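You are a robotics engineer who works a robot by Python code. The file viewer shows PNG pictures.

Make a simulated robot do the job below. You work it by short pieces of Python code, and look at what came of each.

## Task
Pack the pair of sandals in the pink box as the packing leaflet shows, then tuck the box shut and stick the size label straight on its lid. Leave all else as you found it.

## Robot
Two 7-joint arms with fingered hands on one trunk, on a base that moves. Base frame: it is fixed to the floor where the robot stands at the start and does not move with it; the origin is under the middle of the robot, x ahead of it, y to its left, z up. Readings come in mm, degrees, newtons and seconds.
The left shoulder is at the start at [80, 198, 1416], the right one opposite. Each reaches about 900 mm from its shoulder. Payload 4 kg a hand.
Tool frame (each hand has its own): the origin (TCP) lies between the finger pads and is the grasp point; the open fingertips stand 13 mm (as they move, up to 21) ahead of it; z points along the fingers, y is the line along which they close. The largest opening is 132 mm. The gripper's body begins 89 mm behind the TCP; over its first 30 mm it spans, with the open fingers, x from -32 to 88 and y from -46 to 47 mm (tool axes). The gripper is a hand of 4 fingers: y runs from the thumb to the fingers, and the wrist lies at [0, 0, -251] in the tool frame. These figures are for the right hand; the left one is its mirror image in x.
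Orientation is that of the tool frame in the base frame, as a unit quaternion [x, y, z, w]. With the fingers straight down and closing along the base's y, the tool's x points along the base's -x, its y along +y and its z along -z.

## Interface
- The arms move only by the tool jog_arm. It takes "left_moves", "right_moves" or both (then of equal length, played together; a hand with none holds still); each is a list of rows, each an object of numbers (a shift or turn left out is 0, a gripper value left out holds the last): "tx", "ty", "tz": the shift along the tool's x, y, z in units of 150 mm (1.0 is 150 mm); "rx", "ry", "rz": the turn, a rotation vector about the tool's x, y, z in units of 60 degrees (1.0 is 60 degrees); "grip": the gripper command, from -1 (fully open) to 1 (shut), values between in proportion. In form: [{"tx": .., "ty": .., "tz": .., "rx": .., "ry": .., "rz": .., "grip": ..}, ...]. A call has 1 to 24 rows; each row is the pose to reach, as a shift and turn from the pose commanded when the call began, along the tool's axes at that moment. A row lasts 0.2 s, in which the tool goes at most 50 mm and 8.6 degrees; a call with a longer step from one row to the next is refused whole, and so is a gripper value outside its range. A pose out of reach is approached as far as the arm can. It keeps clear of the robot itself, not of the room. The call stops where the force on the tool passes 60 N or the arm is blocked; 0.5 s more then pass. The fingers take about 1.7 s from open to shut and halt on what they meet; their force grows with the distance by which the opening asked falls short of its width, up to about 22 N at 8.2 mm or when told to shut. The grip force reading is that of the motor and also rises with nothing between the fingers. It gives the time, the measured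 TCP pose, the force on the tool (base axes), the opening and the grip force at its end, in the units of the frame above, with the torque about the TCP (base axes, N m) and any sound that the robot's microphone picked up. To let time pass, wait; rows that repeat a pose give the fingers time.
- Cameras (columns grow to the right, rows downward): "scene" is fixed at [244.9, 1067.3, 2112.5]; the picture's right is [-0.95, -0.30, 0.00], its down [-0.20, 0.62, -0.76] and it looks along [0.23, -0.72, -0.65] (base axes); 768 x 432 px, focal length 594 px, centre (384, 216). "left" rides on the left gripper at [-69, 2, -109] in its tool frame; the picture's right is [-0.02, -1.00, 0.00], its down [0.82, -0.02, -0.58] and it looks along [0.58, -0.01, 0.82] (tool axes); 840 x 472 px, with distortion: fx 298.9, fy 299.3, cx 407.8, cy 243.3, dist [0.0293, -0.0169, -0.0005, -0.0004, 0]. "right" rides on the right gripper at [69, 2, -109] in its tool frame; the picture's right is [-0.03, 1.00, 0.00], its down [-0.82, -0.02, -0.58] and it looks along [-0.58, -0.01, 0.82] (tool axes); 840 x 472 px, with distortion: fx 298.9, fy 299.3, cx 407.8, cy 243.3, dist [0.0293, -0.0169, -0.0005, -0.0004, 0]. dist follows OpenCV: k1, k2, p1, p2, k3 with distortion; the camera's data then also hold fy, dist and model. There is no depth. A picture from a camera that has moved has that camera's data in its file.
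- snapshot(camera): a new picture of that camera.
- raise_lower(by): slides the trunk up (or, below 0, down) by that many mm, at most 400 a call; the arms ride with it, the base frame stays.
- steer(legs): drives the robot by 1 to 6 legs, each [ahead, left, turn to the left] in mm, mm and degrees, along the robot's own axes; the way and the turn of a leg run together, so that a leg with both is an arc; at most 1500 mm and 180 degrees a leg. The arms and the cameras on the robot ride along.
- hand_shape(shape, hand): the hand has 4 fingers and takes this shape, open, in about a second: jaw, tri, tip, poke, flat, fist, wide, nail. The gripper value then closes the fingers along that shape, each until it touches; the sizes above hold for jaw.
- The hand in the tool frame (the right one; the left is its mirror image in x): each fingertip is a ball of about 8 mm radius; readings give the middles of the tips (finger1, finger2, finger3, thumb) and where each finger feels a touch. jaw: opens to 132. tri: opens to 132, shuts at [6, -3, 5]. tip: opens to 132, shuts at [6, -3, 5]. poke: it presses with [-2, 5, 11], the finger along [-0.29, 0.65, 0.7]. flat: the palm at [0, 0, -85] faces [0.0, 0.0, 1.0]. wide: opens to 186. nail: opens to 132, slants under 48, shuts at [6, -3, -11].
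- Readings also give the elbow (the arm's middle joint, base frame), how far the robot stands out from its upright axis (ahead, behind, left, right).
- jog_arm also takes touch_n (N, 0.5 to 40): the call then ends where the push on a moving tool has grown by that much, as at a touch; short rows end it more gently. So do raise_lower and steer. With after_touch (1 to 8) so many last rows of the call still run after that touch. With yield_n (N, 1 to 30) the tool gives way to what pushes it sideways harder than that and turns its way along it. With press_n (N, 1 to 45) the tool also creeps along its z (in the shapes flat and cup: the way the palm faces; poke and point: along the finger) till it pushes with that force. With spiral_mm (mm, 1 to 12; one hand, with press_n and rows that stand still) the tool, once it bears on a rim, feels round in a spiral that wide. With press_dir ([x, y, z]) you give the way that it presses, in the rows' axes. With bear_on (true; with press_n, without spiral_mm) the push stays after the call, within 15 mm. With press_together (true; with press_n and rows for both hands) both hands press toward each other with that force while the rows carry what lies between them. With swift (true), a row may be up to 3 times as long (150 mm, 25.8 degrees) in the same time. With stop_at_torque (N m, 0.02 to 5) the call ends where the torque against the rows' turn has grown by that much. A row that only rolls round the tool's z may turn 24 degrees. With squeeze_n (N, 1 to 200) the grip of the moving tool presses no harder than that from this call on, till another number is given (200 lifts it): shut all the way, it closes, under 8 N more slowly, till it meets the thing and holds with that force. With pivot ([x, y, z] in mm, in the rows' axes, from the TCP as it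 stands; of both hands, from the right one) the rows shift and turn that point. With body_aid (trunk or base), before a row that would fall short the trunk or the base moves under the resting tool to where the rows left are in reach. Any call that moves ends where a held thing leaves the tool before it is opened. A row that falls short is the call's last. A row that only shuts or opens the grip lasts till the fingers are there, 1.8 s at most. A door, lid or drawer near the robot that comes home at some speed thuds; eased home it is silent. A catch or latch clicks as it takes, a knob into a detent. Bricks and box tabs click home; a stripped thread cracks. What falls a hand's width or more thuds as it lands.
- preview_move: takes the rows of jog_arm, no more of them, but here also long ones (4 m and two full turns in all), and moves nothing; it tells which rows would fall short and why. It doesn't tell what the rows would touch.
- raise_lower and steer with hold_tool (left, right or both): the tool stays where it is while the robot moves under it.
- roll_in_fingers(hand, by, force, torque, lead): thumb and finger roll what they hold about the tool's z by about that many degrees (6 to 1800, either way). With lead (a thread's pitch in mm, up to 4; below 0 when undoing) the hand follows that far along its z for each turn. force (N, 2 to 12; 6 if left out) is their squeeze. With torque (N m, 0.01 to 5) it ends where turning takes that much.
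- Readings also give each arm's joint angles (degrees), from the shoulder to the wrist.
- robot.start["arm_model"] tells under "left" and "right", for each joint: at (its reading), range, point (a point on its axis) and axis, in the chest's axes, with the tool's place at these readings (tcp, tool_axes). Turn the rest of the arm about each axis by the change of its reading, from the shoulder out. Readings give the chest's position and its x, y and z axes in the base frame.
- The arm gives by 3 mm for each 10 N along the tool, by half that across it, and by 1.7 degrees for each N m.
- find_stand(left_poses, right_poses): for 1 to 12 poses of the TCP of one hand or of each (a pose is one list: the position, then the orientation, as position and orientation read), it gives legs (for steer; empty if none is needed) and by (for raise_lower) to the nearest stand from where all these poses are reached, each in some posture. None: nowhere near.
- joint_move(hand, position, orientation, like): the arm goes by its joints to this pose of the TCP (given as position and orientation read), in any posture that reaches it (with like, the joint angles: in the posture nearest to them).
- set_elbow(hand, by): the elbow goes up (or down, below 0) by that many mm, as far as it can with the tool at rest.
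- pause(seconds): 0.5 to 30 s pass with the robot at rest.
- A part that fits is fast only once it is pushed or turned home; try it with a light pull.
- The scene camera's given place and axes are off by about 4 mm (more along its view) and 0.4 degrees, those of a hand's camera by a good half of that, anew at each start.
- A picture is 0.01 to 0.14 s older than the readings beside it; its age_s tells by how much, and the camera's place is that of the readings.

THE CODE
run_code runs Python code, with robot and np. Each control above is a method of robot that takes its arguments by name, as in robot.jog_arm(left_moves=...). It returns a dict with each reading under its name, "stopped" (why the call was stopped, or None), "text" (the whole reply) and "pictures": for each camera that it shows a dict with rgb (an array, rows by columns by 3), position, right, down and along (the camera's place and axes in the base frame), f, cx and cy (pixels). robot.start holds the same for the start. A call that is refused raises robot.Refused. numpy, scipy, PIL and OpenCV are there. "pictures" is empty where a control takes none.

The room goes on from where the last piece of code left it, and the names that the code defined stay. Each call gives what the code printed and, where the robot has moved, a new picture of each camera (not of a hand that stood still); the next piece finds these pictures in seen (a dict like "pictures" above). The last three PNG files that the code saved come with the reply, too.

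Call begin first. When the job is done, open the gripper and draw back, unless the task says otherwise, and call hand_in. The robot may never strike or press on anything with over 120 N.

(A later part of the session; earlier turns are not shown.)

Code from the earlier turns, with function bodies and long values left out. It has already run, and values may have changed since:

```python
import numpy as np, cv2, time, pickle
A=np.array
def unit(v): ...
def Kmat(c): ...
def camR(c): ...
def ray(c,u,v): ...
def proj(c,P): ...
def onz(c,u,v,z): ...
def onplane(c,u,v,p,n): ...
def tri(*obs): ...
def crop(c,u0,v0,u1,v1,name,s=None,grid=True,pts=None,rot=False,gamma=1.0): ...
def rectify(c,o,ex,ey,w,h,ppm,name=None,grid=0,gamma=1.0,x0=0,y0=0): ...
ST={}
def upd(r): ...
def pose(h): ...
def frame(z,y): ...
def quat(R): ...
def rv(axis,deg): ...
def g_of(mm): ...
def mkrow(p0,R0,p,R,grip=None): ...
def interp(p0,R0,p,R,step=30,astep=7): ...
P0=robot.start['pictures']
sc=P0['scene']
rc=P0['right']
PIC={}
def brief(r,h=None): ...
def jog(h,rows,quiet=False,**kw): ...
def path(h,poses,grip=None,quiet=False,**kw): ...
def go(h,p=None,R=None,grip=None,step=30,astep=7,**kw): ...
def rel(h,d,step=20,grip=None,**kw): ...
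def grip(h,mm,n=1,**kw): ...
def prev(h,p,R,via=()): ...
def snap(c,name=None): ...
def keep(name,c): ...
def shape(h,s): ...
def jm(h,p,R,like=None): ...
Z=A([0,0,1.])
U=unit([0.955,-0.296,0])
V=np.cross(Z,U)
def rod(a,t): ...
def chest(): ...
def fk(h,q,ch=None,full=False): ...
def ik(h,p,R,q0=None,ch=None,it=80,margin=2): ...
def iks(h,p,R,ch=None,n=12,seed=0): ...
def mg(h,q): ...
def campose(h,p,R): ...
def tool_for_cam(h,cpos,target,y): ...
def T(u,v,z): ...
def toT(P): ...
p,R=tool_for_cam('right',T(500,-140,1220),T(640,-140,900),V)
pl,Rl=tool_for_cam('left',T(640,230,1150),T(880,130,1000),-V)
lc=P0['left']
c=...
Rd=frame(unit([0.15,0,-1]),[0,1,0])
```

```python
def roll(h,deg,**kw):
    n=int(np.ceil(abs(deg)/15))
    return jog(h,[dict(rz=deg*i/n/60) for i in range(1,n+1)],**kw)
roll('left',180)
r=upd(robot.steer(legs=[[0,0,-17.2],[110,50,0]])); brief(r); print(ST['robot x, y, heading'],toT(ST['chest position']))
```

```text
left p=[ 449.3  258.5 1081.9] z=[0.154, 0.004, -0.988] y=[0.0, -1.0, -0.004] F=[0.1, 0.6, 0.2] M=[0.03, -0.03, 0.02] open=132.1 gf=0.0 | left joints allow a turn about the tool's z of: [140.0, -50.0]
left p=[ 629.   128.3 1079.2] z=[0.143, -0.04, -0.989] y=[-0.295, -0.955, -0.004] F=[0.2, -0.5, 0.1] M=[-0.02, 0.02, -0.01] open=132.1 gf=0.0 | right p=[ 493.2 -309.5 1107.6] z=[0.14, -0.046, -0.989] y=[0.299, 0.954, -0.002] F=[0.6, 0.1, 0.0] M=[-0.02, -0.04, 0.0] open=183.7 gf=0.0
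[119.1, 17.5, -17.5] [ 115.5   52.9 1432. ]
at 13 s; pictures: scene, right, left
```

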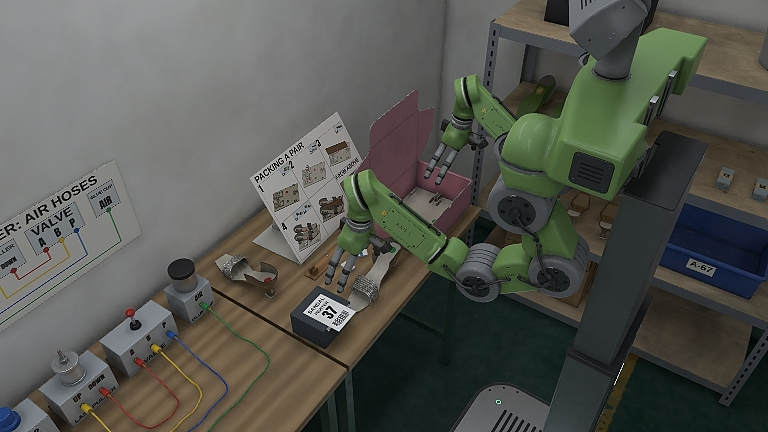

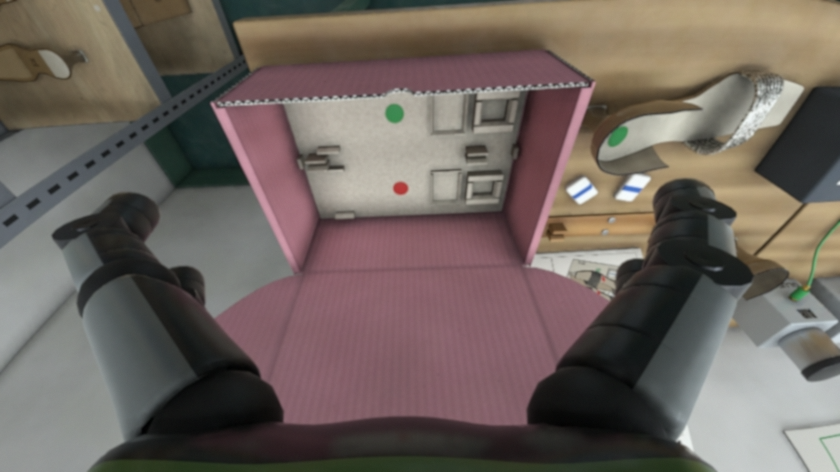

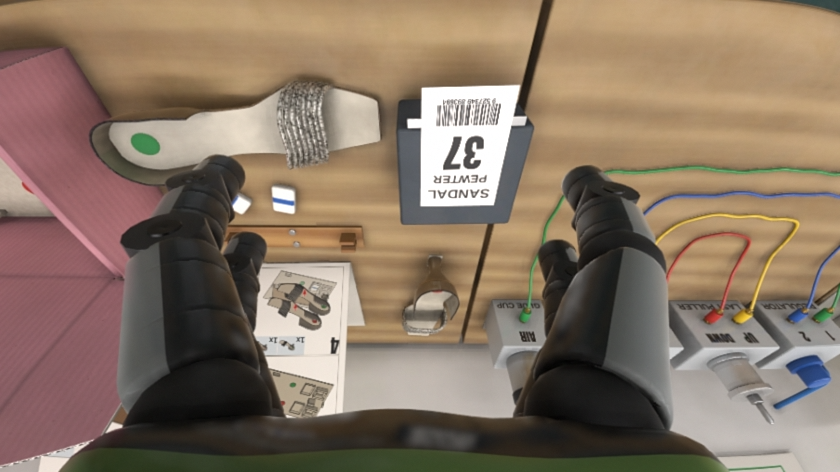

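```python
keep('r2','right');keep('l2','left');keep('sc2','scene')
print(toT(tri((sc,349.5,180),(PIC['r1'],388,362))[0]),toT(tri((sc,351,198),(PIC['r1'],391,293))[0]))
print(toT(onplane(PIC['r1'],388,362,T(731,0,0),U)),toT(onplane(PIC['r1'],391,293,T(731,0,0),U)))
pl,Rl=tool_for_cam('left',T(680,260,1150),T(890,130,1000),-V)
print(toT(pl),toT(Rl.T),ik('left',pl,Rl))
for s in (-82,82): print(toT(pl+Rl@[0,s,5]))
go('left',pl,Rl)
c=snap('left','l3'); crop(c,200,60,640,420,'a.png',s=3,grid=False,rot=True)
```

```text
[ 726.6   87.3 1126.5] [ 726.9   83.1 1058.3]
[ 731.    87.5 1123.1] [ 731.    83.5 1051.7]
[ 770.6  203.8 1077.3] [[ 0.9 -0.3  0.4]
 [-0.4 -0.9  0.3]
 [ 0.3 -0.4 -0.9]] (array([   5.4,   17.6,   44.6,   49.3,   63.5, -119.2,  -68.3]), np.float64(0.13307058987522494), np.float64(0.012789285078415221))
[ 801.9  275.2 1051.4]
[ 741.9  128.8 1094.3]
left p=[ 795.2  -34.  1077.7] z=[0.139, -0.429, -0.893] y=[-0.615, -0.744, 0.262] F=[-0.3, 0.2, 0.2] M=[-0.02, 0.02, 0.01] open=132.1 gf=0.0 | left joints allow a turn about the tool's z of: [110.0, -250.0]
at 16 s; pictures: scene, left, a.png
```

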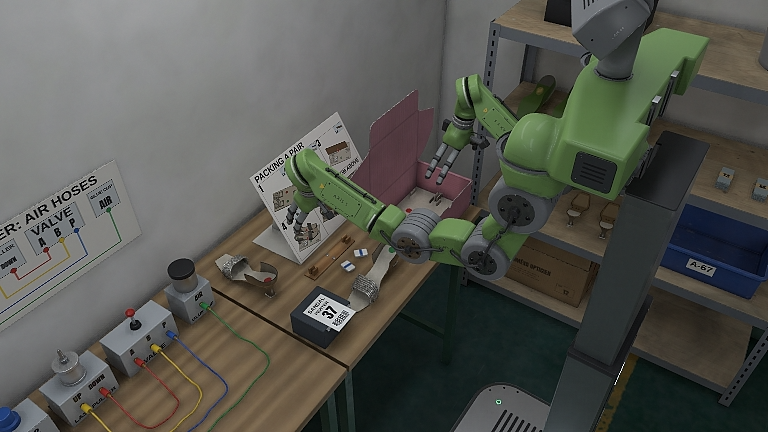

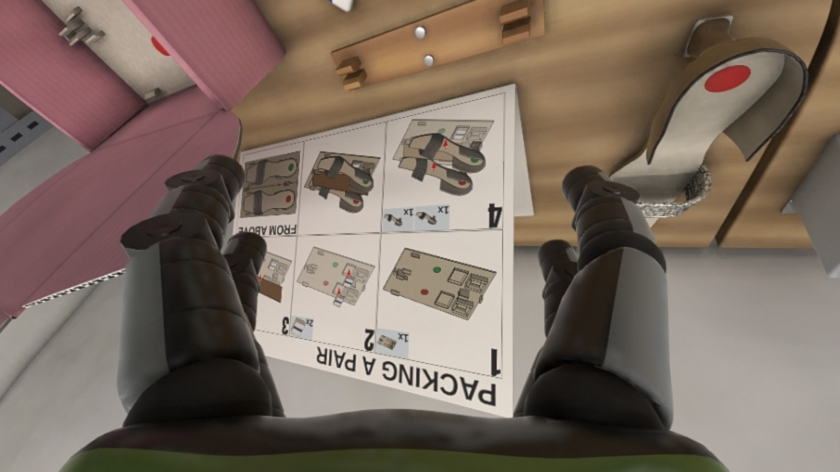

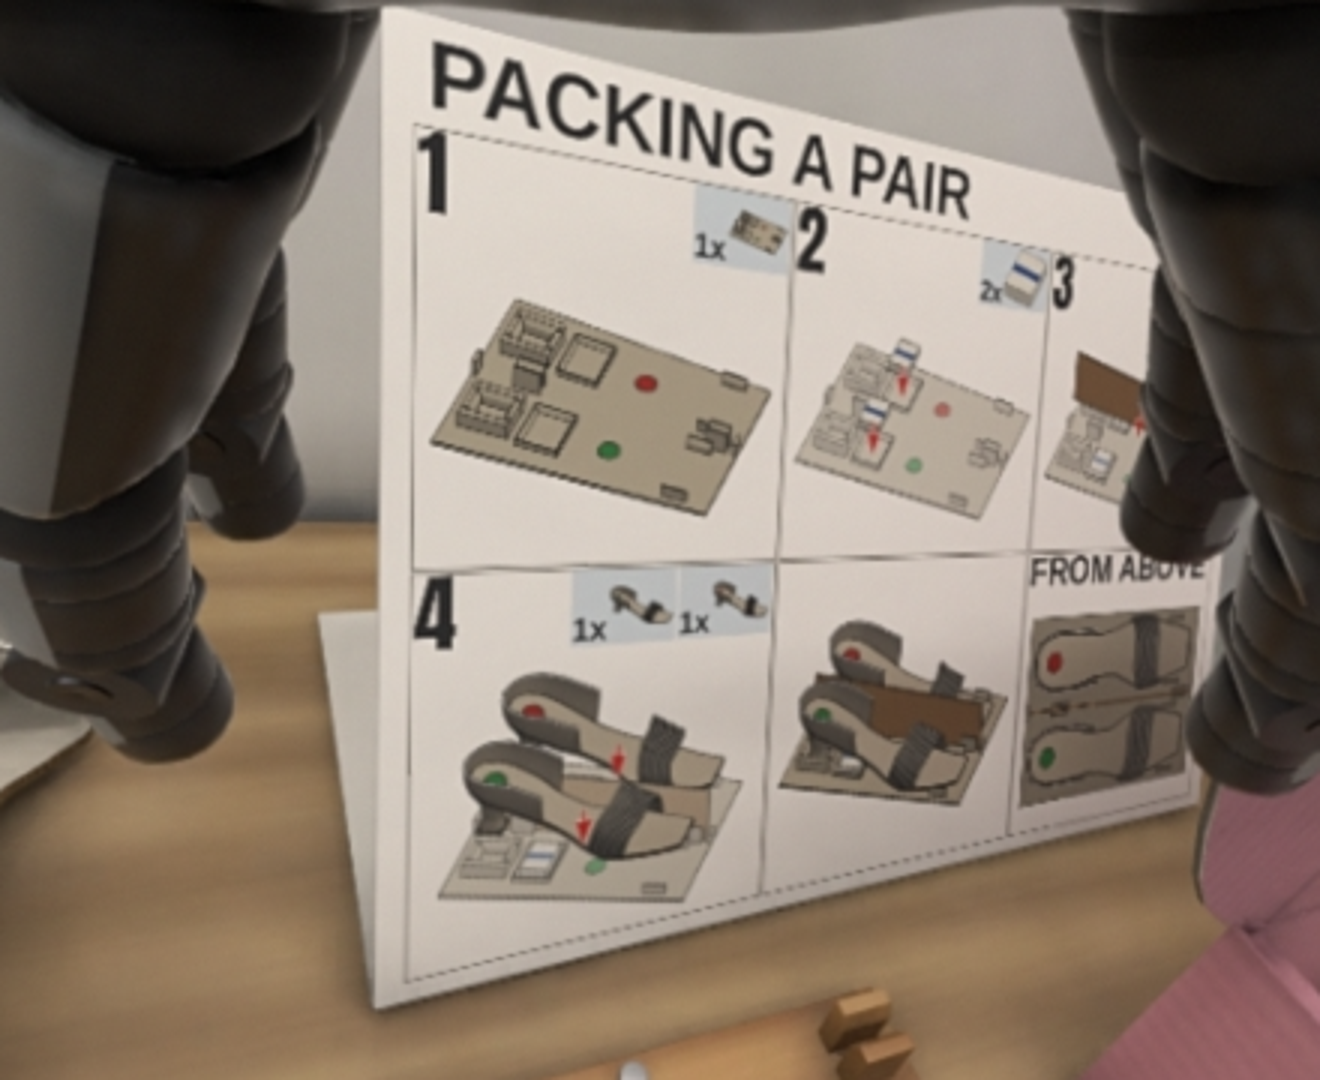

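```python
pl,Rl=tool_for_cam('left',T(715,235,1190),T(910,20,1040),-V+0.3*U*-1)
print(toT(pl),toT(Rl.T),ik('left',pl,Rl))
for s in (-82,82):
  for x in(-26,26): print(toT(pl+Rl@[x,s,5]),toT(pl+Rl@[x,s*0.9,-60]))
```

```text
[ 790.   152.6 1124.9] [[ 0.7 -0.5  0.4]
 [-0.6 -0.7  0.2]
 [ 0.2 -0.5 -0.9]] (array([   2.2,   27.9,   43.2,   40.7,   69.8, -122.1,  -79.8]), np.float64(0.20524806510686927), np.float64(0.009167015819860999))
[ 823.3  223.9 1089.8] [ 805.   247.3 1148.2]
[ 862.2  197.9 1112.4] [ 843.9  221.2 1170.8]
[ 719.7  102.9 1128.6] [ 711.8  138.3 1183.2]
[ 758.7   76.8 1151.3] [ 750.7  112.3 1205.8]
at 16 s; pictures: none, as the robot has not moved
```

```python
pl,Rl=tool_for_cam('left',T(750,235,1240),T(920,30,1050),-V+0.3*U*-1)
print(toT(pl),toT(Rl.T),ik('left',pl,Rl))
for s in (-82,82):
  for x in(-26,26): print(toT(pl+Rl@[x,s,5]),toT(pl+Rl@[x,s*0.9,-60]))
p0,R0=pose('left')
go('left',p0+A([0,0,90]))
go('left',pl,Rl)
c=snap('left','l4'); crop(c,250,100,570,420,'a.png',s=4,grid=False,rot=True)
```

```text
[ 814.1  157.  1159.7] [[ 0.8 -0.5  0.3]
 [-0.6 -0.8  0.3]
 [ 0.1 -0.4 -0.9]] (array([   1.3,   50.7,   31.7,   23.7,   69.2, -126.6,  -75.5]), np.float64(0.0136375986219211), np.float64(0.0015271149069280802))
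[ 841.3  230.4 1123.6] [ 832.3  250.4 1185.3]
[ 883.4  203.6 1138.5] [ 874.3  223.7 1200.2]
[ 745.5  106.3 1171.8] [ 746.   138.8 1228.6]
[ 787.5   79.6 1186.6] [ 788.1  112.  1243.5]
left p=[ 793.5  -34.8 1170.5] z=[0.14, -0.427, -0.893] y=[-0.613, -0.746, 0.261] F=[0.1, 0.4, 0.3] M=[0.03, 0.01, -0.02] open=132.1 gf=0.1 | left joints allow a turn about the tool's z of: [130.0, -240.0]
left p=[ 823.5  -91.7 1159. ] z=[-0.061, -0.408, -0.911] y=[-0.783, -0.546, 0.297] F=[-0.4, 0.4, 0.1] M=[-0.02, 0.01, 0.01] open=132.1 gf=0.1 | left joints allow a turn about the tool's z of: [100.0, -250.0]
at 18 s; pictures: scene, left, a.png
```

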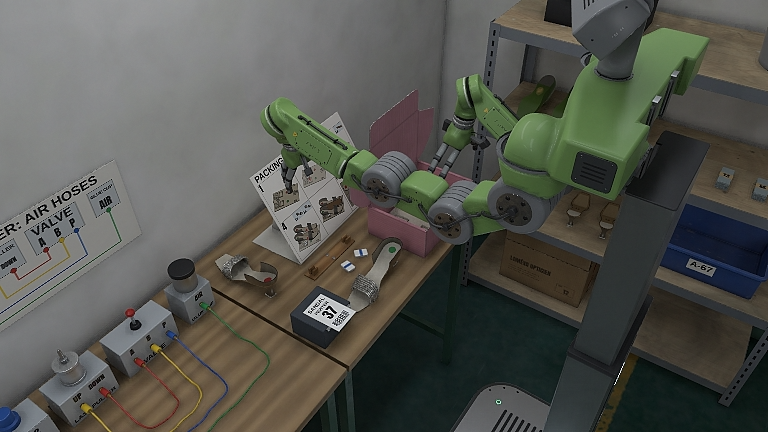

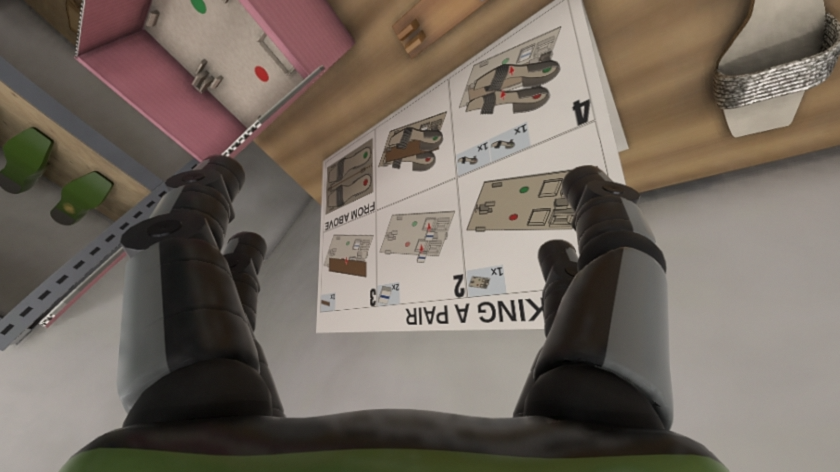

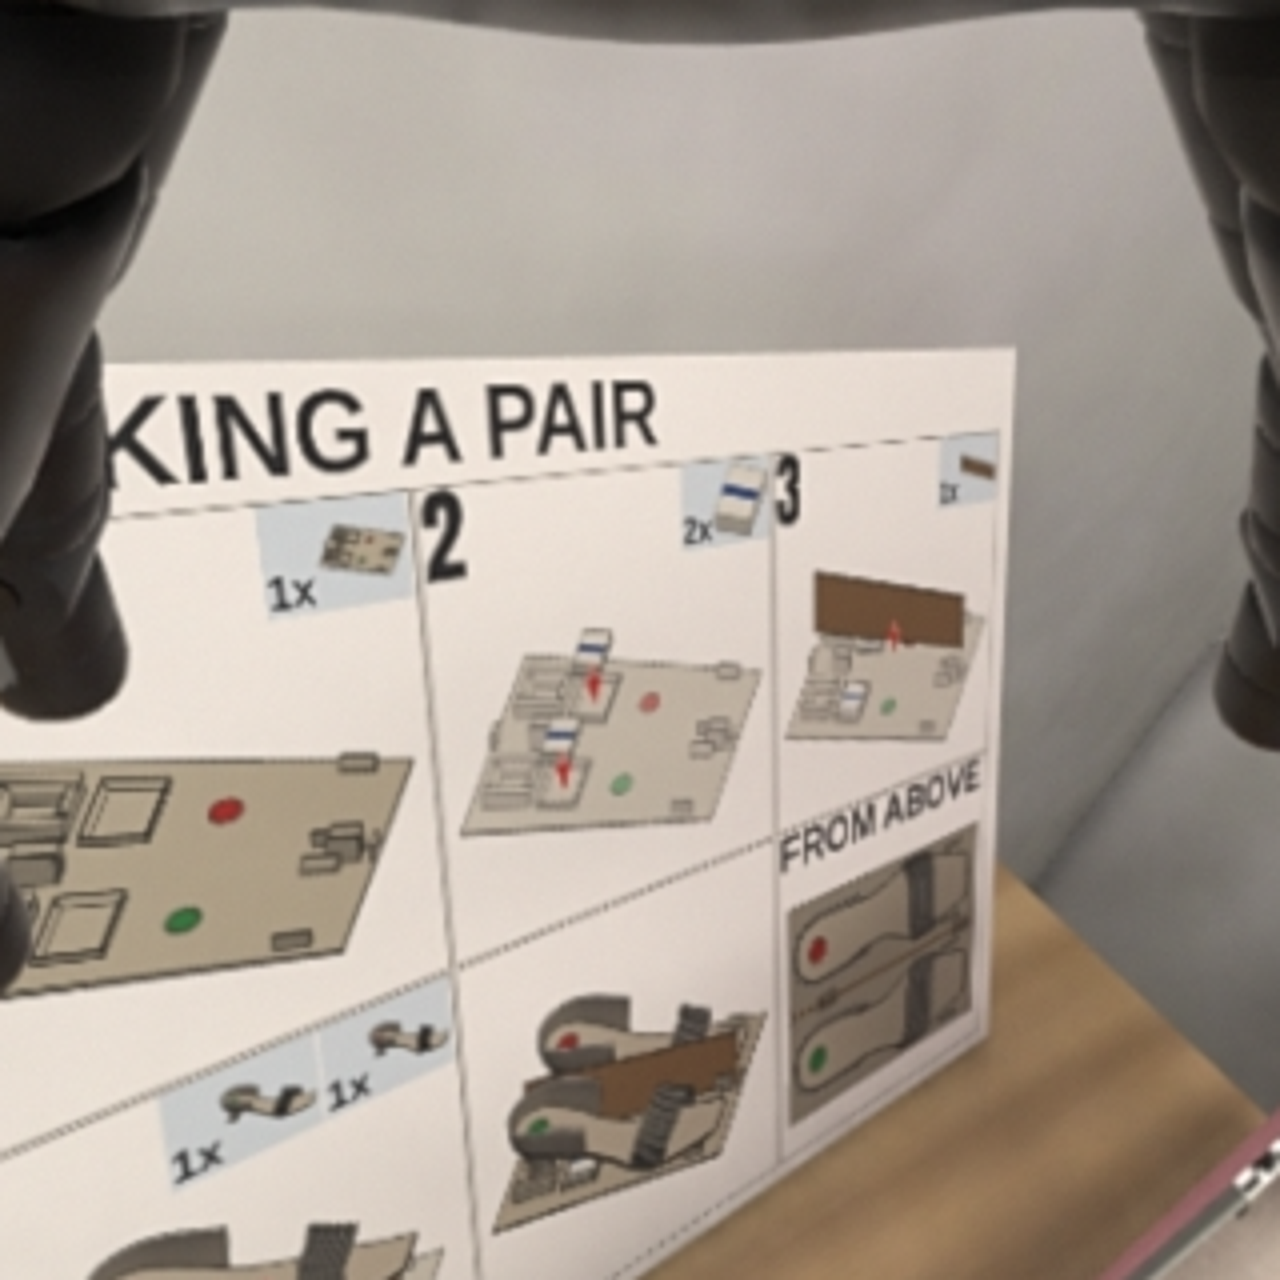

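```python
# look from the left side, behind the leaflet
p0,R0=pose('left')
pl,Rl=tool_for_cam('left',T(850,400,1230),T(950,100,870),-U)
print(toT(pl),toT(Rl.T),ik('left',pl,Rl))
prev('left',pl,Rl)
crop(PIC['sc0'],190,180,430,380,'a.png',s=5,grid=False)
```

```text
[ 878.8  324.6 1129.4] [[ 0.1 -1.   0.1]
 [-1.  -0.1 -0.2]
 [ 0.2 -0.1 -1. ]] (array([   8.6,   84. ,  -11.5,   19.9,   35.9,  -99.4, -150.8]), np.float64(4.228079477747388), np.float64(0.6251148939048388))
left hand would fall short: row 1 (row 1: the arm is stretched; short by 27.0 mm and 7.0 degrees; no clear posture reaches the last pose from here; it does with the base 100.0 mm ahead and 0.0 to the left; it does with the tool turned by [-3.0, -15.0, 1.0] degrees about the base axes; with body_aid the robot looks for a place from which the rows are in reach)
left fingertips at the last pose, as now bent (base frame): [[868.0, 80.0, 1112.0], [862.0, 45.0, 1115.0], [1006.0, 21.0, 1139.0], [1012.0, 57.0, 1136.0]]
at 18 s; pictures: scene, a.png
```

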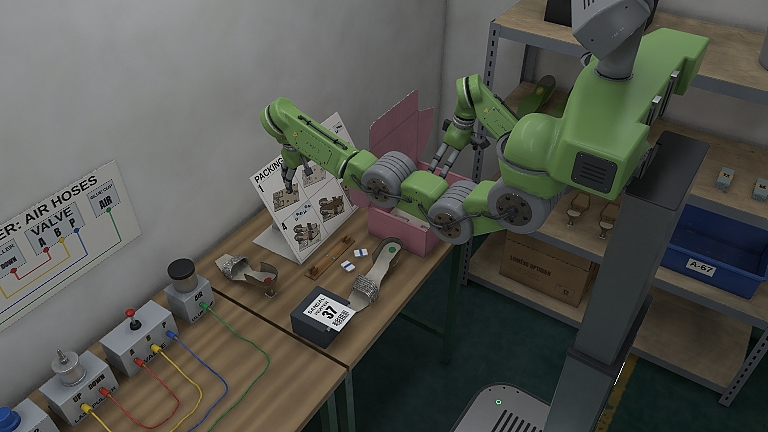

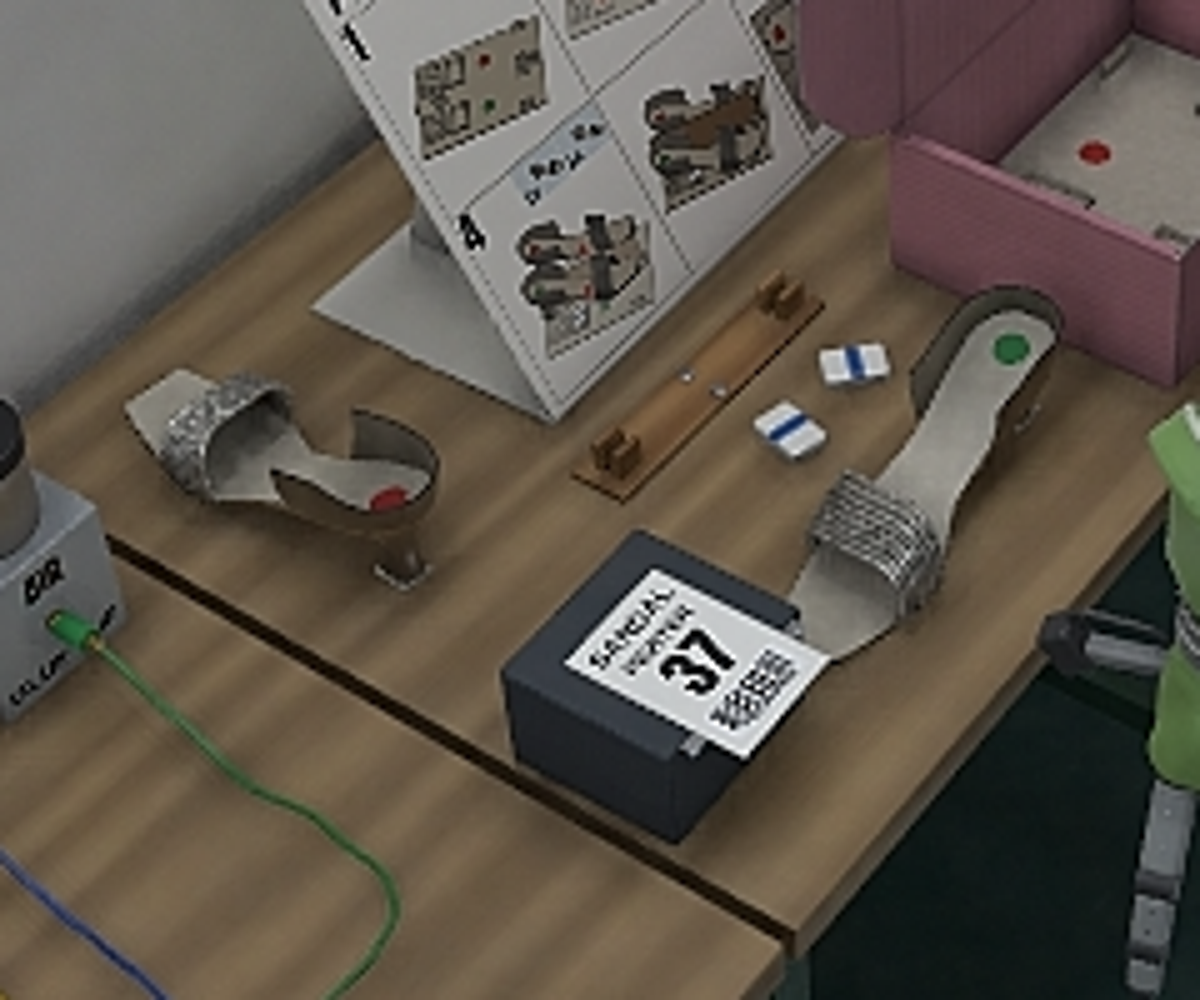

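```python
pl,Rl=tool_for_cam('left',T(800,460,1150),T(930,150,920),-U)
print(toT(pl),toT(Rl.T),ik('left',pl,Rl))
pr,Rr=tool_for_cam('right',T(560,-460,1200),T(800,-300,870),V)
print(toT(pr),toT(Rr.T),ik('right',pr,Rr))
p0,R0=pose('left')
go('left',p0-U*40+V*150+Z*20)
go('left',pl,Rl)
```

```text
[ 843.   366.3 1072.4] [[ 0.2 -0.9  0.3]
 [-0.9 -0.3 -0.2]
 [ 0.3 -0.3 -0.9]] (array([  18.2,   58.3,    4.3,   35.1,   54.1, -106.5, -149.9]), np.float64(0.06490162216335968), np.float64(0.0069233133929797455))
[ 625.8 -414.8 1098.6] [[-1.  -0.2 -0. ]
 [-0.2  0.9  0.3]
 [-0.   0.3 -1. ]] (array([ 37.6,  29. ,  58.8,  13.3, 135. , 146.6, -15.4]), np.float64(0.10095016382338727), np.float64(0.007290795560892178))
left p=[ 829.    65.9 1178.4] z=[-0.06, -0.406, -0.912] y=[-0.782, -0.549, 0.296] F=[0.0, -1.0, -0.9] M=[0.05, 0.03, 0.03] open=132.1 gf=0.1 | left joints allow a turn about the tool's z of: [110.0, -260.0]
left p=[ 915.2   99.7 1073.6] z=[0.168, -0.342, -0.925] y=[-0.981, 0.036, -0.192] F=[-0.3, 0.6, -0.3] M=[0.0, 0.01, -0.06] open=132.1 gf=0.1 | left joints allow a turn about the tool's z of: [20.0, -330.0]
at 23 s; pictures: scene, left
```

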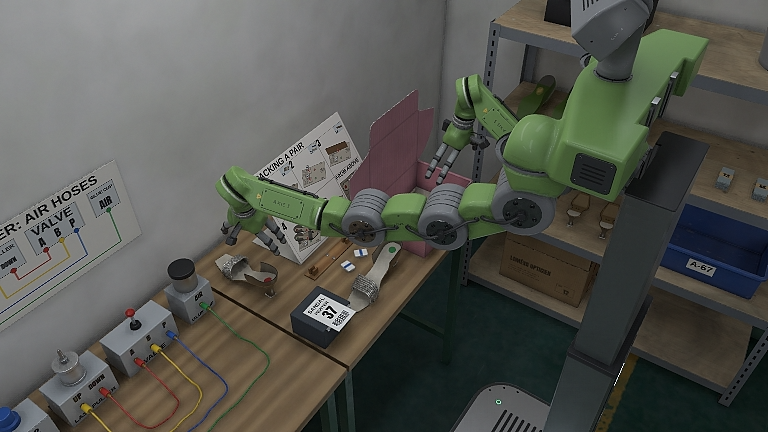

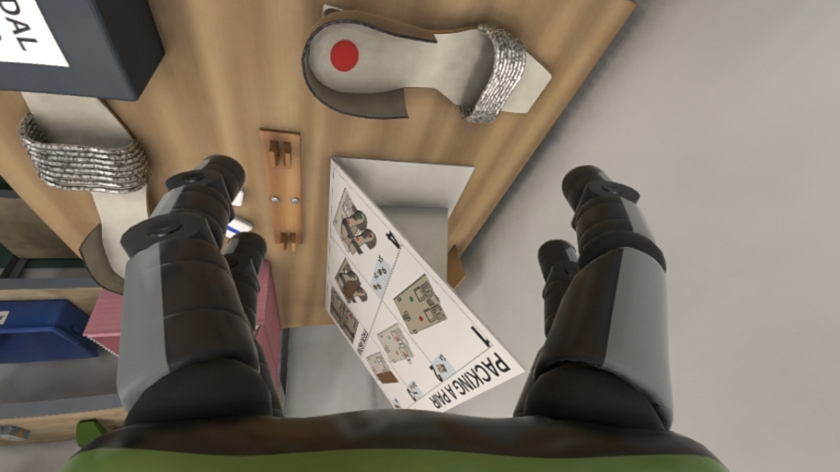

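```python
c=keep('l5','left'); crop(c,380,140,540,330,'a.png',s=6)
for uv in [(474,167),(332,158),(447,247),(465,280),(455,247),(635,0)]: print(uv,toT(onz(c,*uv,870)))
```

```text
(474, 167) [1009.8  247.6  870. ]
(332, 158) [832.8 237.  870. ]
(447, 247) [1045.3   71.8  870. ]
(465, 280) [1140.1  -49.6  870. ]
(455, 247) [1061.    72.2  870. ]
(635, 0) [1071.4  439.2  870. ]
at 23 s; pictures: a.png
```

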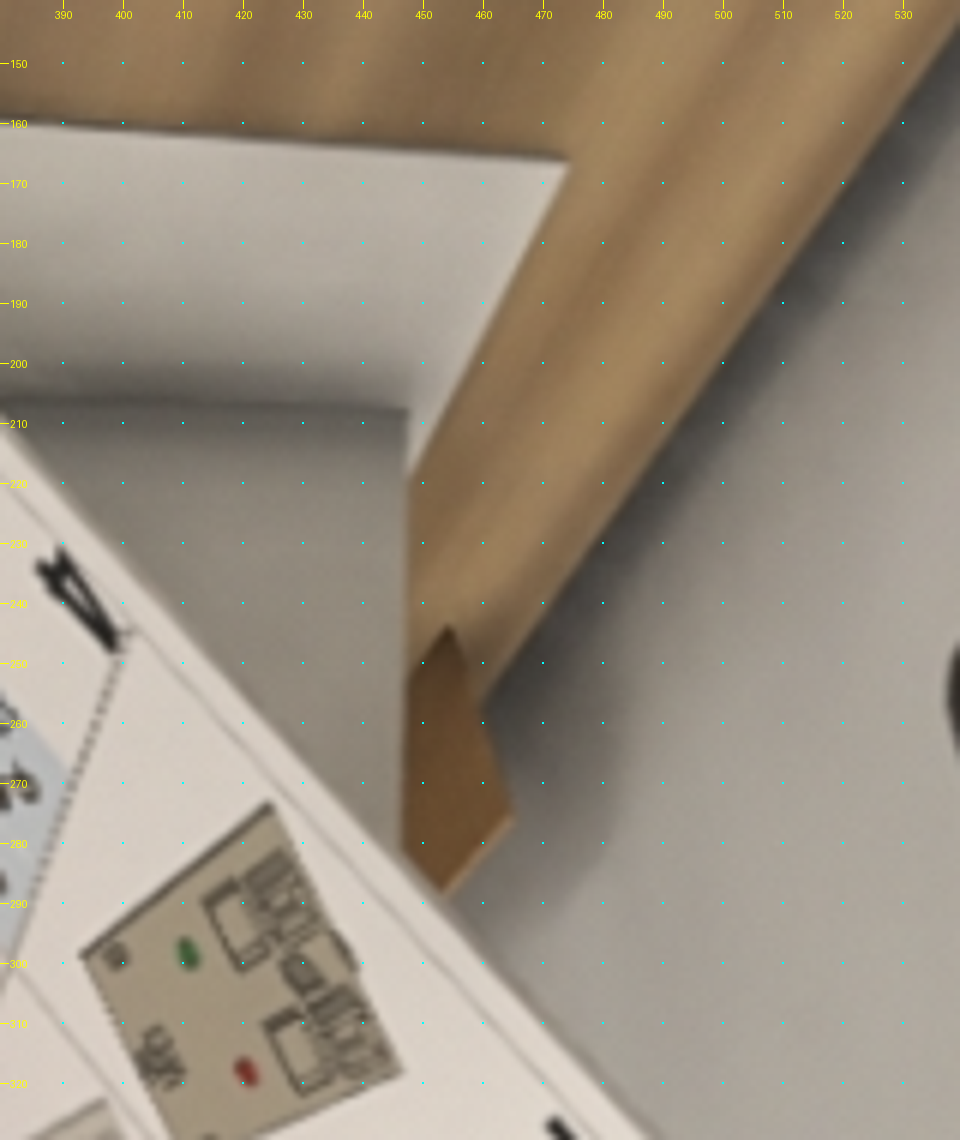

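```python
p0,R0=pose('right')
print(toT(p0))
go('right',T(480,-250,1110))
pr,Rr=tool_for_cam('right',T(480,-520,1200),T(850,-330,870),V)
print(toT(pr),toT(Rr.T),ik('right',pr,Rr))
go('right',pr,Rr)
```

```text
[ 558.2 -151.9 1107.3]
right p=[ 453.1 -334.3 1108.7] z=[0.144, -0.044, -0.989] y=[0.299, 0.954, 0.001] F=[-0.8, 0.4, -0.1] M=[0.04, -0.02, 0.0] open=183.7 gf=0.0 | right hand out of reach, approached as far as the arm can: row 2 (row 2: the arm would meet the robot's body; short by 7.0 mm and 0.0 degrees) | right joints allow a turn about the tool's z of: [160.0, -10.0]
[ 566.  -475.8 1114.6] [[-0.9 -0.2 -0.3]
 [-0.3  0.9  0.2]
 [ 0.2  0.3 -0.9]] (array([ 50.5,  16.3,  70.7,  20.5, 140.8, 147.9, -27.7]), np.float64(0.04620734658501549), np.float64(0.0014847104890494333))
right p=[ 398.7 -623.3 1112.5] z=[0.268, 0.229, -0.936] y=[0.023, 0.97, 0.244] F=[-0.1, 0.8, 0.6] M=[0.0, 0.02, 0.01] open=183.7 gf=0.1 | right joints allow a turn about the tool's z of: [210.0, -150.0]
at 27 s; pictures: scene, right
```

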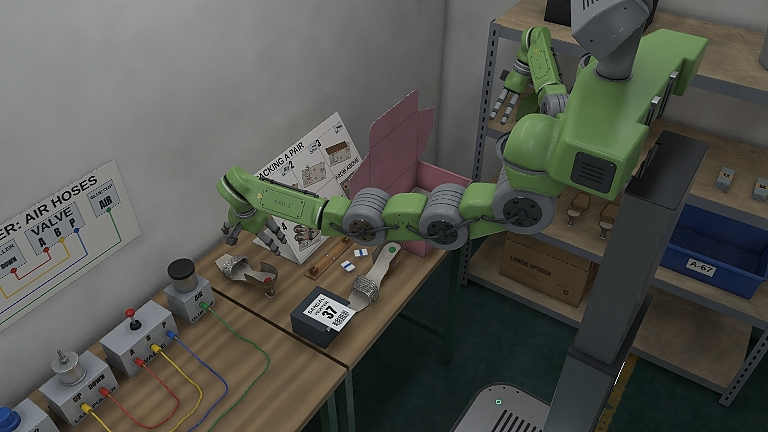

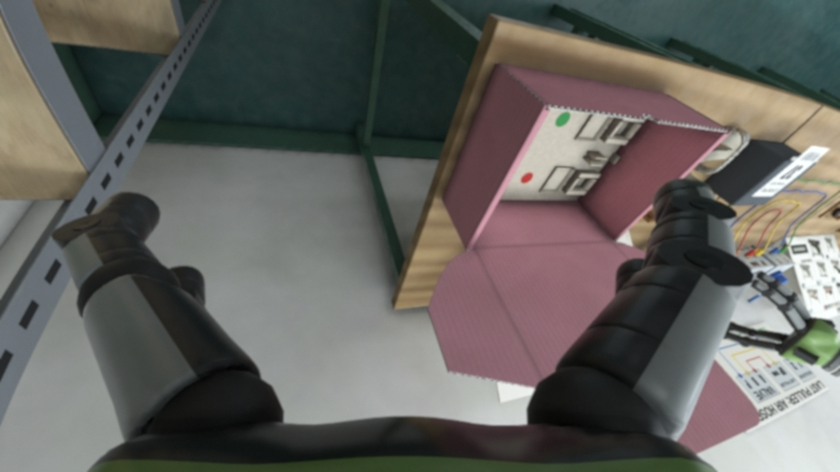

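```python
keep('r3','right')
c=PIC['r3']
for uv in [(490,15),(393,309)]: print(toT(onz(c,*uv,870)))
for uv in [(362,148),(150,138)]: print(toT(onz(c,*uv,0)))
r=upd(robot.steer(legs=[[150,0,0]],hold_tool='both')); brief(r); print(ST['robot x, y, heading'],toT(ST['chest position']),ST['stands out'])
print(toT(ST['left_elbow']),toT(ST['right_elbow']))
```

```text
[ 518.  -339.7  870. ]
[1079.2 -317.5  870. ]
[1185.5 -239.2    0. ]
[ 1221.3 -1007.8     0. ]
left p=[ 912.3   98.  1072.7] z=[0.167, -0.341, -0.925] y=[-0.981, 0.035, -0.191] F=[0.3, 0.0, -0.9] M=[0.02, 0.0, -0.02] open=132.1 gf=0.1 | right p=[ 397.8 -623.  1113.4] z=[0.27, 0.223, -0.937] y=[0.022, 0.971, 0.237] F=[-0.3, -1.1, 0.8] M=[0.02, 0.0, 0.02] open=183.7 gf=0.0 | cut short: leg 1
[241.0, -20.8, -17.1] [ 232.8   48.6 1428.8] [697.0, 275.0, 450.0, 661.0]
[ 506.4  324.8 1195.7] [ 381.  -283.6 1293.6]
at 31 s; pictures: scene
```

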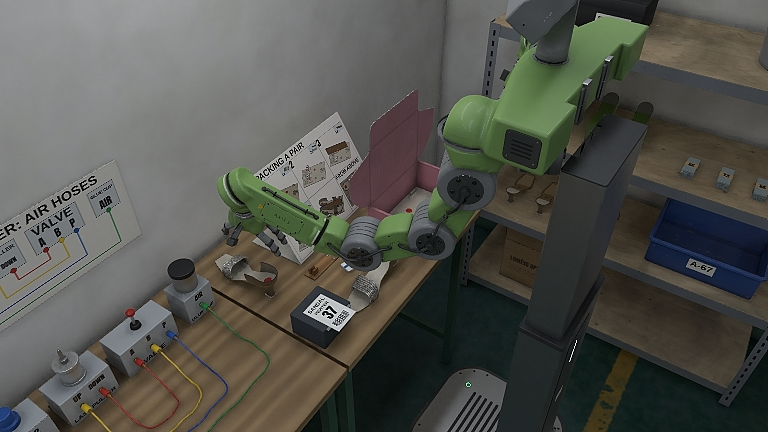

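```python
lib4=r'''
U=unit([0.955,-0.296,0]); V=np.cross(Z,U)
def T(u,v,z): return U*u+V*v+Z*z
def toT(P): P=A(P,float); return np.stack([P@U,P@V,P@Z],-1)
def fromT(P): P=A(P,float); return P@np.stack([U,V,Z])
def quad(a,b,c,d,st=12):
    a,b,c,d=[A(x,float) for x in(a,b,c,d)]
    n=int(max(np.linalg.norm(b-a),np.linalg.norm(c-d))/st)+2; m=int(max(np.linalg.norm(d-a),np.linalg.norm(c-b))/st)+2
    s,t=np.meshgrid(np.linspace(0,1,n),np.linspace(0,1,m)); s=s.reshape(-1,1);t=t.reshape(-1,1)
    return fromT((a*(1-s)+b*s)*(1-t)+(d*(1-s)+c*s)*t)
def boxpts(u0,u1,v0,v1,z0,z1,top=True,st=12):
    q=[quad((u0,v0,z0),(u1,v0,z0),(u1,v0,z1),(u0,v0,z1),st),quad((u0,v1,z0),(u1,v1,z0),(u1,v1,z1),(u0,v1,z1),st),quad((u0,v0,z0),(u0,v1,z0),(u0,v1,z1),(u0,v0,z1),st),quad((u1,v0,z0),(u1,v1,z0),(u1,v1,z1),(u1,v0,z1),st)]
    if top: q.append(quad((u0,v0,z1),(u1,v0,z1),(u1,v1,z1),(u0,v1,z1),st))
    return np.vstack(q)
ENV={}
def caps(h,q,ch=None,op=132):
    p,R,pts,axs=fk(h,q,ch,True); s=1 if h=='right' else -1
    t=lambda x,y,z:p+R@A([s*x,y,z])
    C=[('sh',pts[1]-axs[1]*30,pts[1]+axs[1]*30,75),('up1',pts[1],pts[2],60),('j3',pts[2]-axs[2]*35,pts[2]+axs[2]*35,68),('up2',pts[2],pts[3],55),('elb',pts[3]-axs[3]*30,pts[3]+axs[3]*30,62),('fore',pts[3],pts[4],50),('fore2',pts[4],pts[5]-axs[5]*0,48),('wr',pts[5],t(0,0,-170),55),('palm',t(0,0,-170),t(0,0,-125),48),('cam',t(20,0,-150),t(72,2,-115),22)]
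    w=op/2+8
    for x in(-18,18):
        for y in(-1,1):
            C.append(('fin',t(x,y*32,-95),t(x,y*max(w,0.5*(w+45)),-30),16)); C.append(('tip',t(x,y*max(w,0.5*(w+45)),-30),t(x,y*w,5),10))
    return C
def segd(P,a,b):
    d=b-a; t=np.clip((P-a)@d/max(d@d,1e-9),0,1); return np.linalg.norm(P-a-t[:,None]*d,axis=1)
def clear(h,q,ch=None,op=132,skip=(),n=3,parts=None):
    out=[]
    C=caps(h,q,ch,op)
    for k,P in ENV.items():
        if k in skip: continue
        best=min(((segd(P,a,b).min()-r,nm) for nm,a,b,r in C if parts is None or nm in parts))
        out.append((round(float(best[0])),k,best[1]))
    return sorted(out)[:n]
def chk(h,poses,op=132,skip=(),ch=None,q0=None,step=40,verbose=True):
    p0,R0=pose(h) if q0 is None else fk(h,q0,ch); q=A(ST[h+'_joint angles']) if q0 is None else q0
    for p,R in poses:
        worst=None;emax=0
        for pp,RR in interp(p0,R0,p,R,step,10):
            q,e,a=ik(h,pp,RR,q,ch); emax=max(emax,e); c=clear(h,q,ch,op,skip)
            if worst is None or c[0][0]<worst[0][0]: worst=c
        if verbose: print(toT(p),'q',q.round(),'err',round(emax,1),'worst',worst,'end',c)
        p0,R0=A(p,float),R
    return q
'''
open('lib4.py','w').write(lib4); exec(lib4)
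ENV['lid']=np.vstack([quad((731,-285,970),(731,0,970),(731,0,1250),(731,-285,1250)),quad((731,-370,975),(731,87,975),(731,87,1125),(731,-370,1125)),quad((731,-370,1125),(731,87,1125),(731,0,1170),(731,-285,1170))])
ENV['leaf']=np.vstack([quad((825,232,870),(825,-95,870),(975,-95,1125),(975,232,1125)),quad((835,75,870),(1005,75,870),(990,75,1050),(930,75,1050))])
ENV['box']=boxpts(535,731,-285,0,870,970,top=False)
ENV['disp']=boxpts(560,680,295,415,870,935)
ENV['sandG']=boxpts(570,650,30,270,870,955)
ENV['sandR']=boxpts(800,1040,300,410,870,955)
ENV['wall']=quad((1180,-500,850),(1180,700,850),(1180,700,1600),(1180,-500,1600),25)
ENV['gad']=boxpts(930,1080,440,900,870,1050)
ENV['table']=quad((505,-330,870),(1080,-330,870),(1080,900,870),(505,900,870),20)
ENV['shelf']=quad((-500,-690,800),(740,-690,800),(740,-690,1320),(-500,-690,1320),25)
pl,Rl=tool_for_cam('left',T(1000,420,1200),T(1050,50,900),-U)
print(toT(Rl.T)); chk('left',[(pl,Rl)]);
pl,Rl=tool_for_cam('left',T(960,330,1290),T(1050,50,950),-U-V*0.5)
print(toT(Rl.T)); chk('left',[(pl,Rl)]);
```

```text
[[ 0.1 -1.   0.3]
 [-1.  -0.1 -0.1]
 [ 0.1 -0.3 -1. ]]
[1015.4  324.7 1114.4] q [  12.   92.  -18.   11.   43.  -97. -162.] err 46.3 worst [(52, 'gad', 'tip'), (93, 'sandR', 'tip'), (112, 'leaf', 'tip')] end [(82, 'leaf', 'tip'), (104, 'gad', 'tip'), (125, 'wall', 'fin')]
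[[ 0.4 -0.9  0.1]
 [-0.9 -0.4  0.1]
 [-0.  -0.1 -1. ]]
[ 985.4  254.9 1188.2] q [   3.   83.   -6.   25.   50. -128. -115.] err 28.5 worst [(63, 'gad', 'tip'), (107, 'leaf', 'tip'), (107, 'sandR', 'tip')] end [(81, 'leaf', 'tip'), (131, 'wall', 'fin'), (177, 'gad', 'tip')]
at 31 s; pictures: none, as the robot has not moved
```

```python
shape('right','jaw')
print(ST['right_joint angles'],clear('right',A(ST['right_joint angles'])))
Rp=frame(-Z,V*0.5+U*0.85)
for p in [T(350,-500,1030),T(380,-480,1000)]:
  for Rp in [frame(-Z,V),frame(-Z,V+U),frame(-Z,V-U)]:
    chk('right',[(p,Rp)])
```

```text
right p=[ 398.4 -622.9 1111.9] z=[0.268, 0.223, -0.937] y=[0.022, 0.971, 0.237] F=[0.2, -0.7, -0.4] M=[0.02, 0.0, 0.01] open=131.6 gf=0.1
[62.8, -7.2, 95.2, 19.4, 130.8, 158.3, -48.7] [(86, 'shelf', 'wr'), (162, 'lid', 'tip'), (187, 'box', 'tip')]
[ 350. -500. 1030.] q [ 84. -35.  83.  63. 122. 145. -51.] err 3.1 worst [(93, 'shelf', 'wr'), (176, 'box', 'tip'), (192, 'lid', 'tip')] end [(101, 'shelf', 'fin'), (215, 'box', 'tip'), (218, 'table', 'tip')]
[ 350. -500. 1030.] q [ 84. -31.  76.  69. 117. 151. -11.] err 1.4 worst [(95, 'shelf', 'wr'), (177, 'box', 'tip'), (180, 'lid', 'tip')] end [(110, 'shelf', 'fin'), (206, 'box', 'tip'), (210, 'table', 'tip')]
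[ 350. -500. 1030.] q [ 84. -36.  86.  60. 125. 142. -94.] err 4.8 worst [(90, 'shelf', 'wr'), (175, 'box', 'tip'), (202, 'lid', 'tip')] end [(110, 'shelf', 'fin'), (244, 'box', 'elb'), (260, 'table', 'tip')]
[ 380. -480. 1000.] q [ 78. -38.  79.  66. 128. 137. -40.] err 0.1 worst [(98, 'shelf', 'wr'), (171, 'box', 'tip'), (188, 'lid', 'tip')] end [(120, 'shelf', 'fin'), (171, 'table', 'tip'), (174, 'box', 'tip')]
[ 380. -480. 1000.] q [ 78. -34.  71.  73. 123. 143.   0.] err 0.2 worst [(98, 'shelf', 'wr'), (172, 'box', 'tip'), (176, 'lid', 'tip')] end [(129, 'shelf', 'fin'), (164, 'table', 'tip'), (166, 'box', 'tip')]
[ 380. -480. 1000.] q [ 78. -41.  85.  61. 131. 133. -83.] err 1.0 worst [(94, 'shelf', 'wr'), (170, 'box', 'tip'), (197, 'lid', 'tip')] end [(129, 'shelf', 'fin'), (213, 'table', 'tip'), (225, 'box', 'tip')]
at 32 s; pictures: scene, right
```

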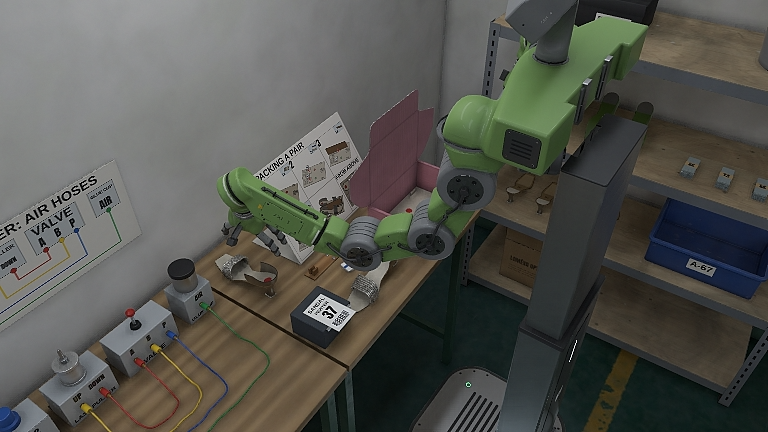

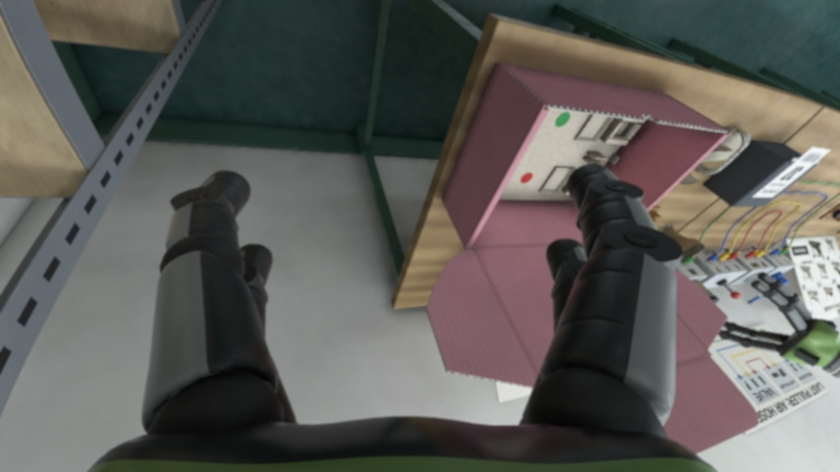

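```python
go('right',T(370,-490,1010),frame(-Z,V+U))
r=upd(robot.steer(legs=[[110,0,0]],hold_tool='left')); brief(r); print(ST['robot x, y, heading'],toT(ST['chest position']),ST['stands out'])
print(clear('right',A(ST['right_joint angles'])),clear('left',A(ST['left_joint angles'])))
pl,Rl=tool_for_cam('left',T(1020,400,1200),T(1050,50,900),-U)
print(toT(Rl.T)); chk('left',[(pl,Rl)]);
```

```text
right p=[ 211.2 -576.4 1013.9] z=[0.001, 0.002, -1.0] y=[0.885, 0.465, 0.002] F=[0.0, -0.2, -0.6] M=[0.0, -0.01, -0.02] open=131.6 gf=0.1 | right joints allow a turn about the tool's z of: [190.0, -180.0]
left p=[ 915.2   98.1 1071.5] z=[0.167, -0.341, -0.925] y=[-0.981, 0.035, -0.191] F=[0.1, 0.2, -0.5] M=[0.02, 0.03, 0.0] open=132.1 gf=0.1 | right p=[ 317.2 -609.9 1012.5] z=[0.001, 0.002, -1.0] y=[0.885, 0.465, 0.002] F=[-0.3, 0.6, -1.1] M=[0.01, 0.0, 0.04] open=131.6 gf=0.1
[341.5, -51.3, -17.8] [ 345.6   49.  1422.7] [588.0, 275.0, 450.0, 614.0]
[(121, 'shelf', 'fin'), (134, 'box', 'tip'), (156, 'table', 'tip')] [(41, 'gad', 'tip'), (86, 'sandR', 'tip'), (127, 'leaf', 'tip')]
[[ 0.  -1.   0.2]
 [-1.  -0.  -0. ]
 [ 0.1 -0.2 -1. ]]
[1030.4  306.7 1111.5] q [  12.   53.   14.   41.   67. -138. -132.] err 0.1 worst [(43, 'leaf', 'tip'), (62, 'wall', 'fin'), (118, 'gad', 'tip')] end [(43, 'leaf', 'tip'), (62, 'wall', 'fin'), (118, 'gad', 'tip')]
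at 37 s; pictures: scene, right
```

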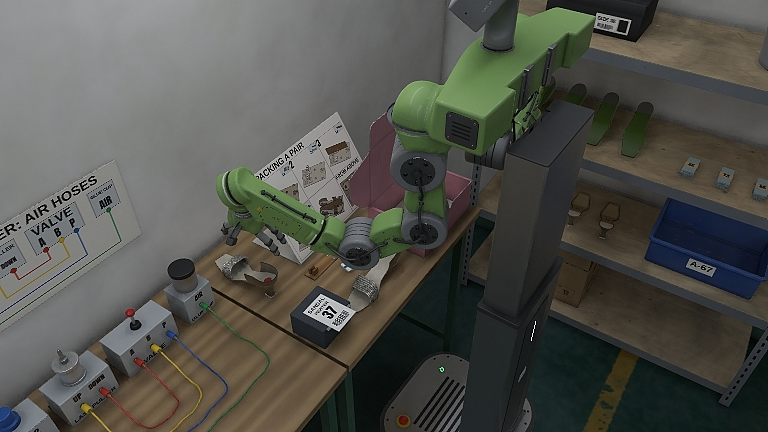

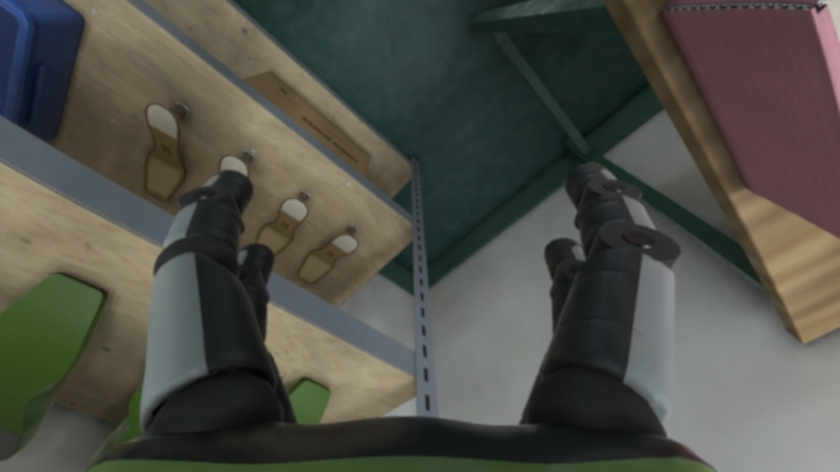

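```python
keep('r4','right')
crop(PIC['r1'],640,380,840,472,'a.png',s=6)
crop(PIC['r3'],250,100,450,200,'b.png',s=6,gamma=0.6)
for uv in [(362,130),(200,120)]: print(toT(onz(PIC['r3'],*uv,0)))
P,e=tri((sc,142,234),(PIC['r1'],690,423)); print(toT(P),e)
P,e=tri((sc,121,239.5),(PIC['r1'],702,435)); print(toT(P),e)
```

```text
[1101.4 -250.3    0. ]
[1131.9 -836.     0. ]
[1058.9  527.3 1078.2] [7.4 7.4]
[1093.5  566.1 1080. ] [0.2 0.2]
at 37 s; pictures: a.png, b.png
```

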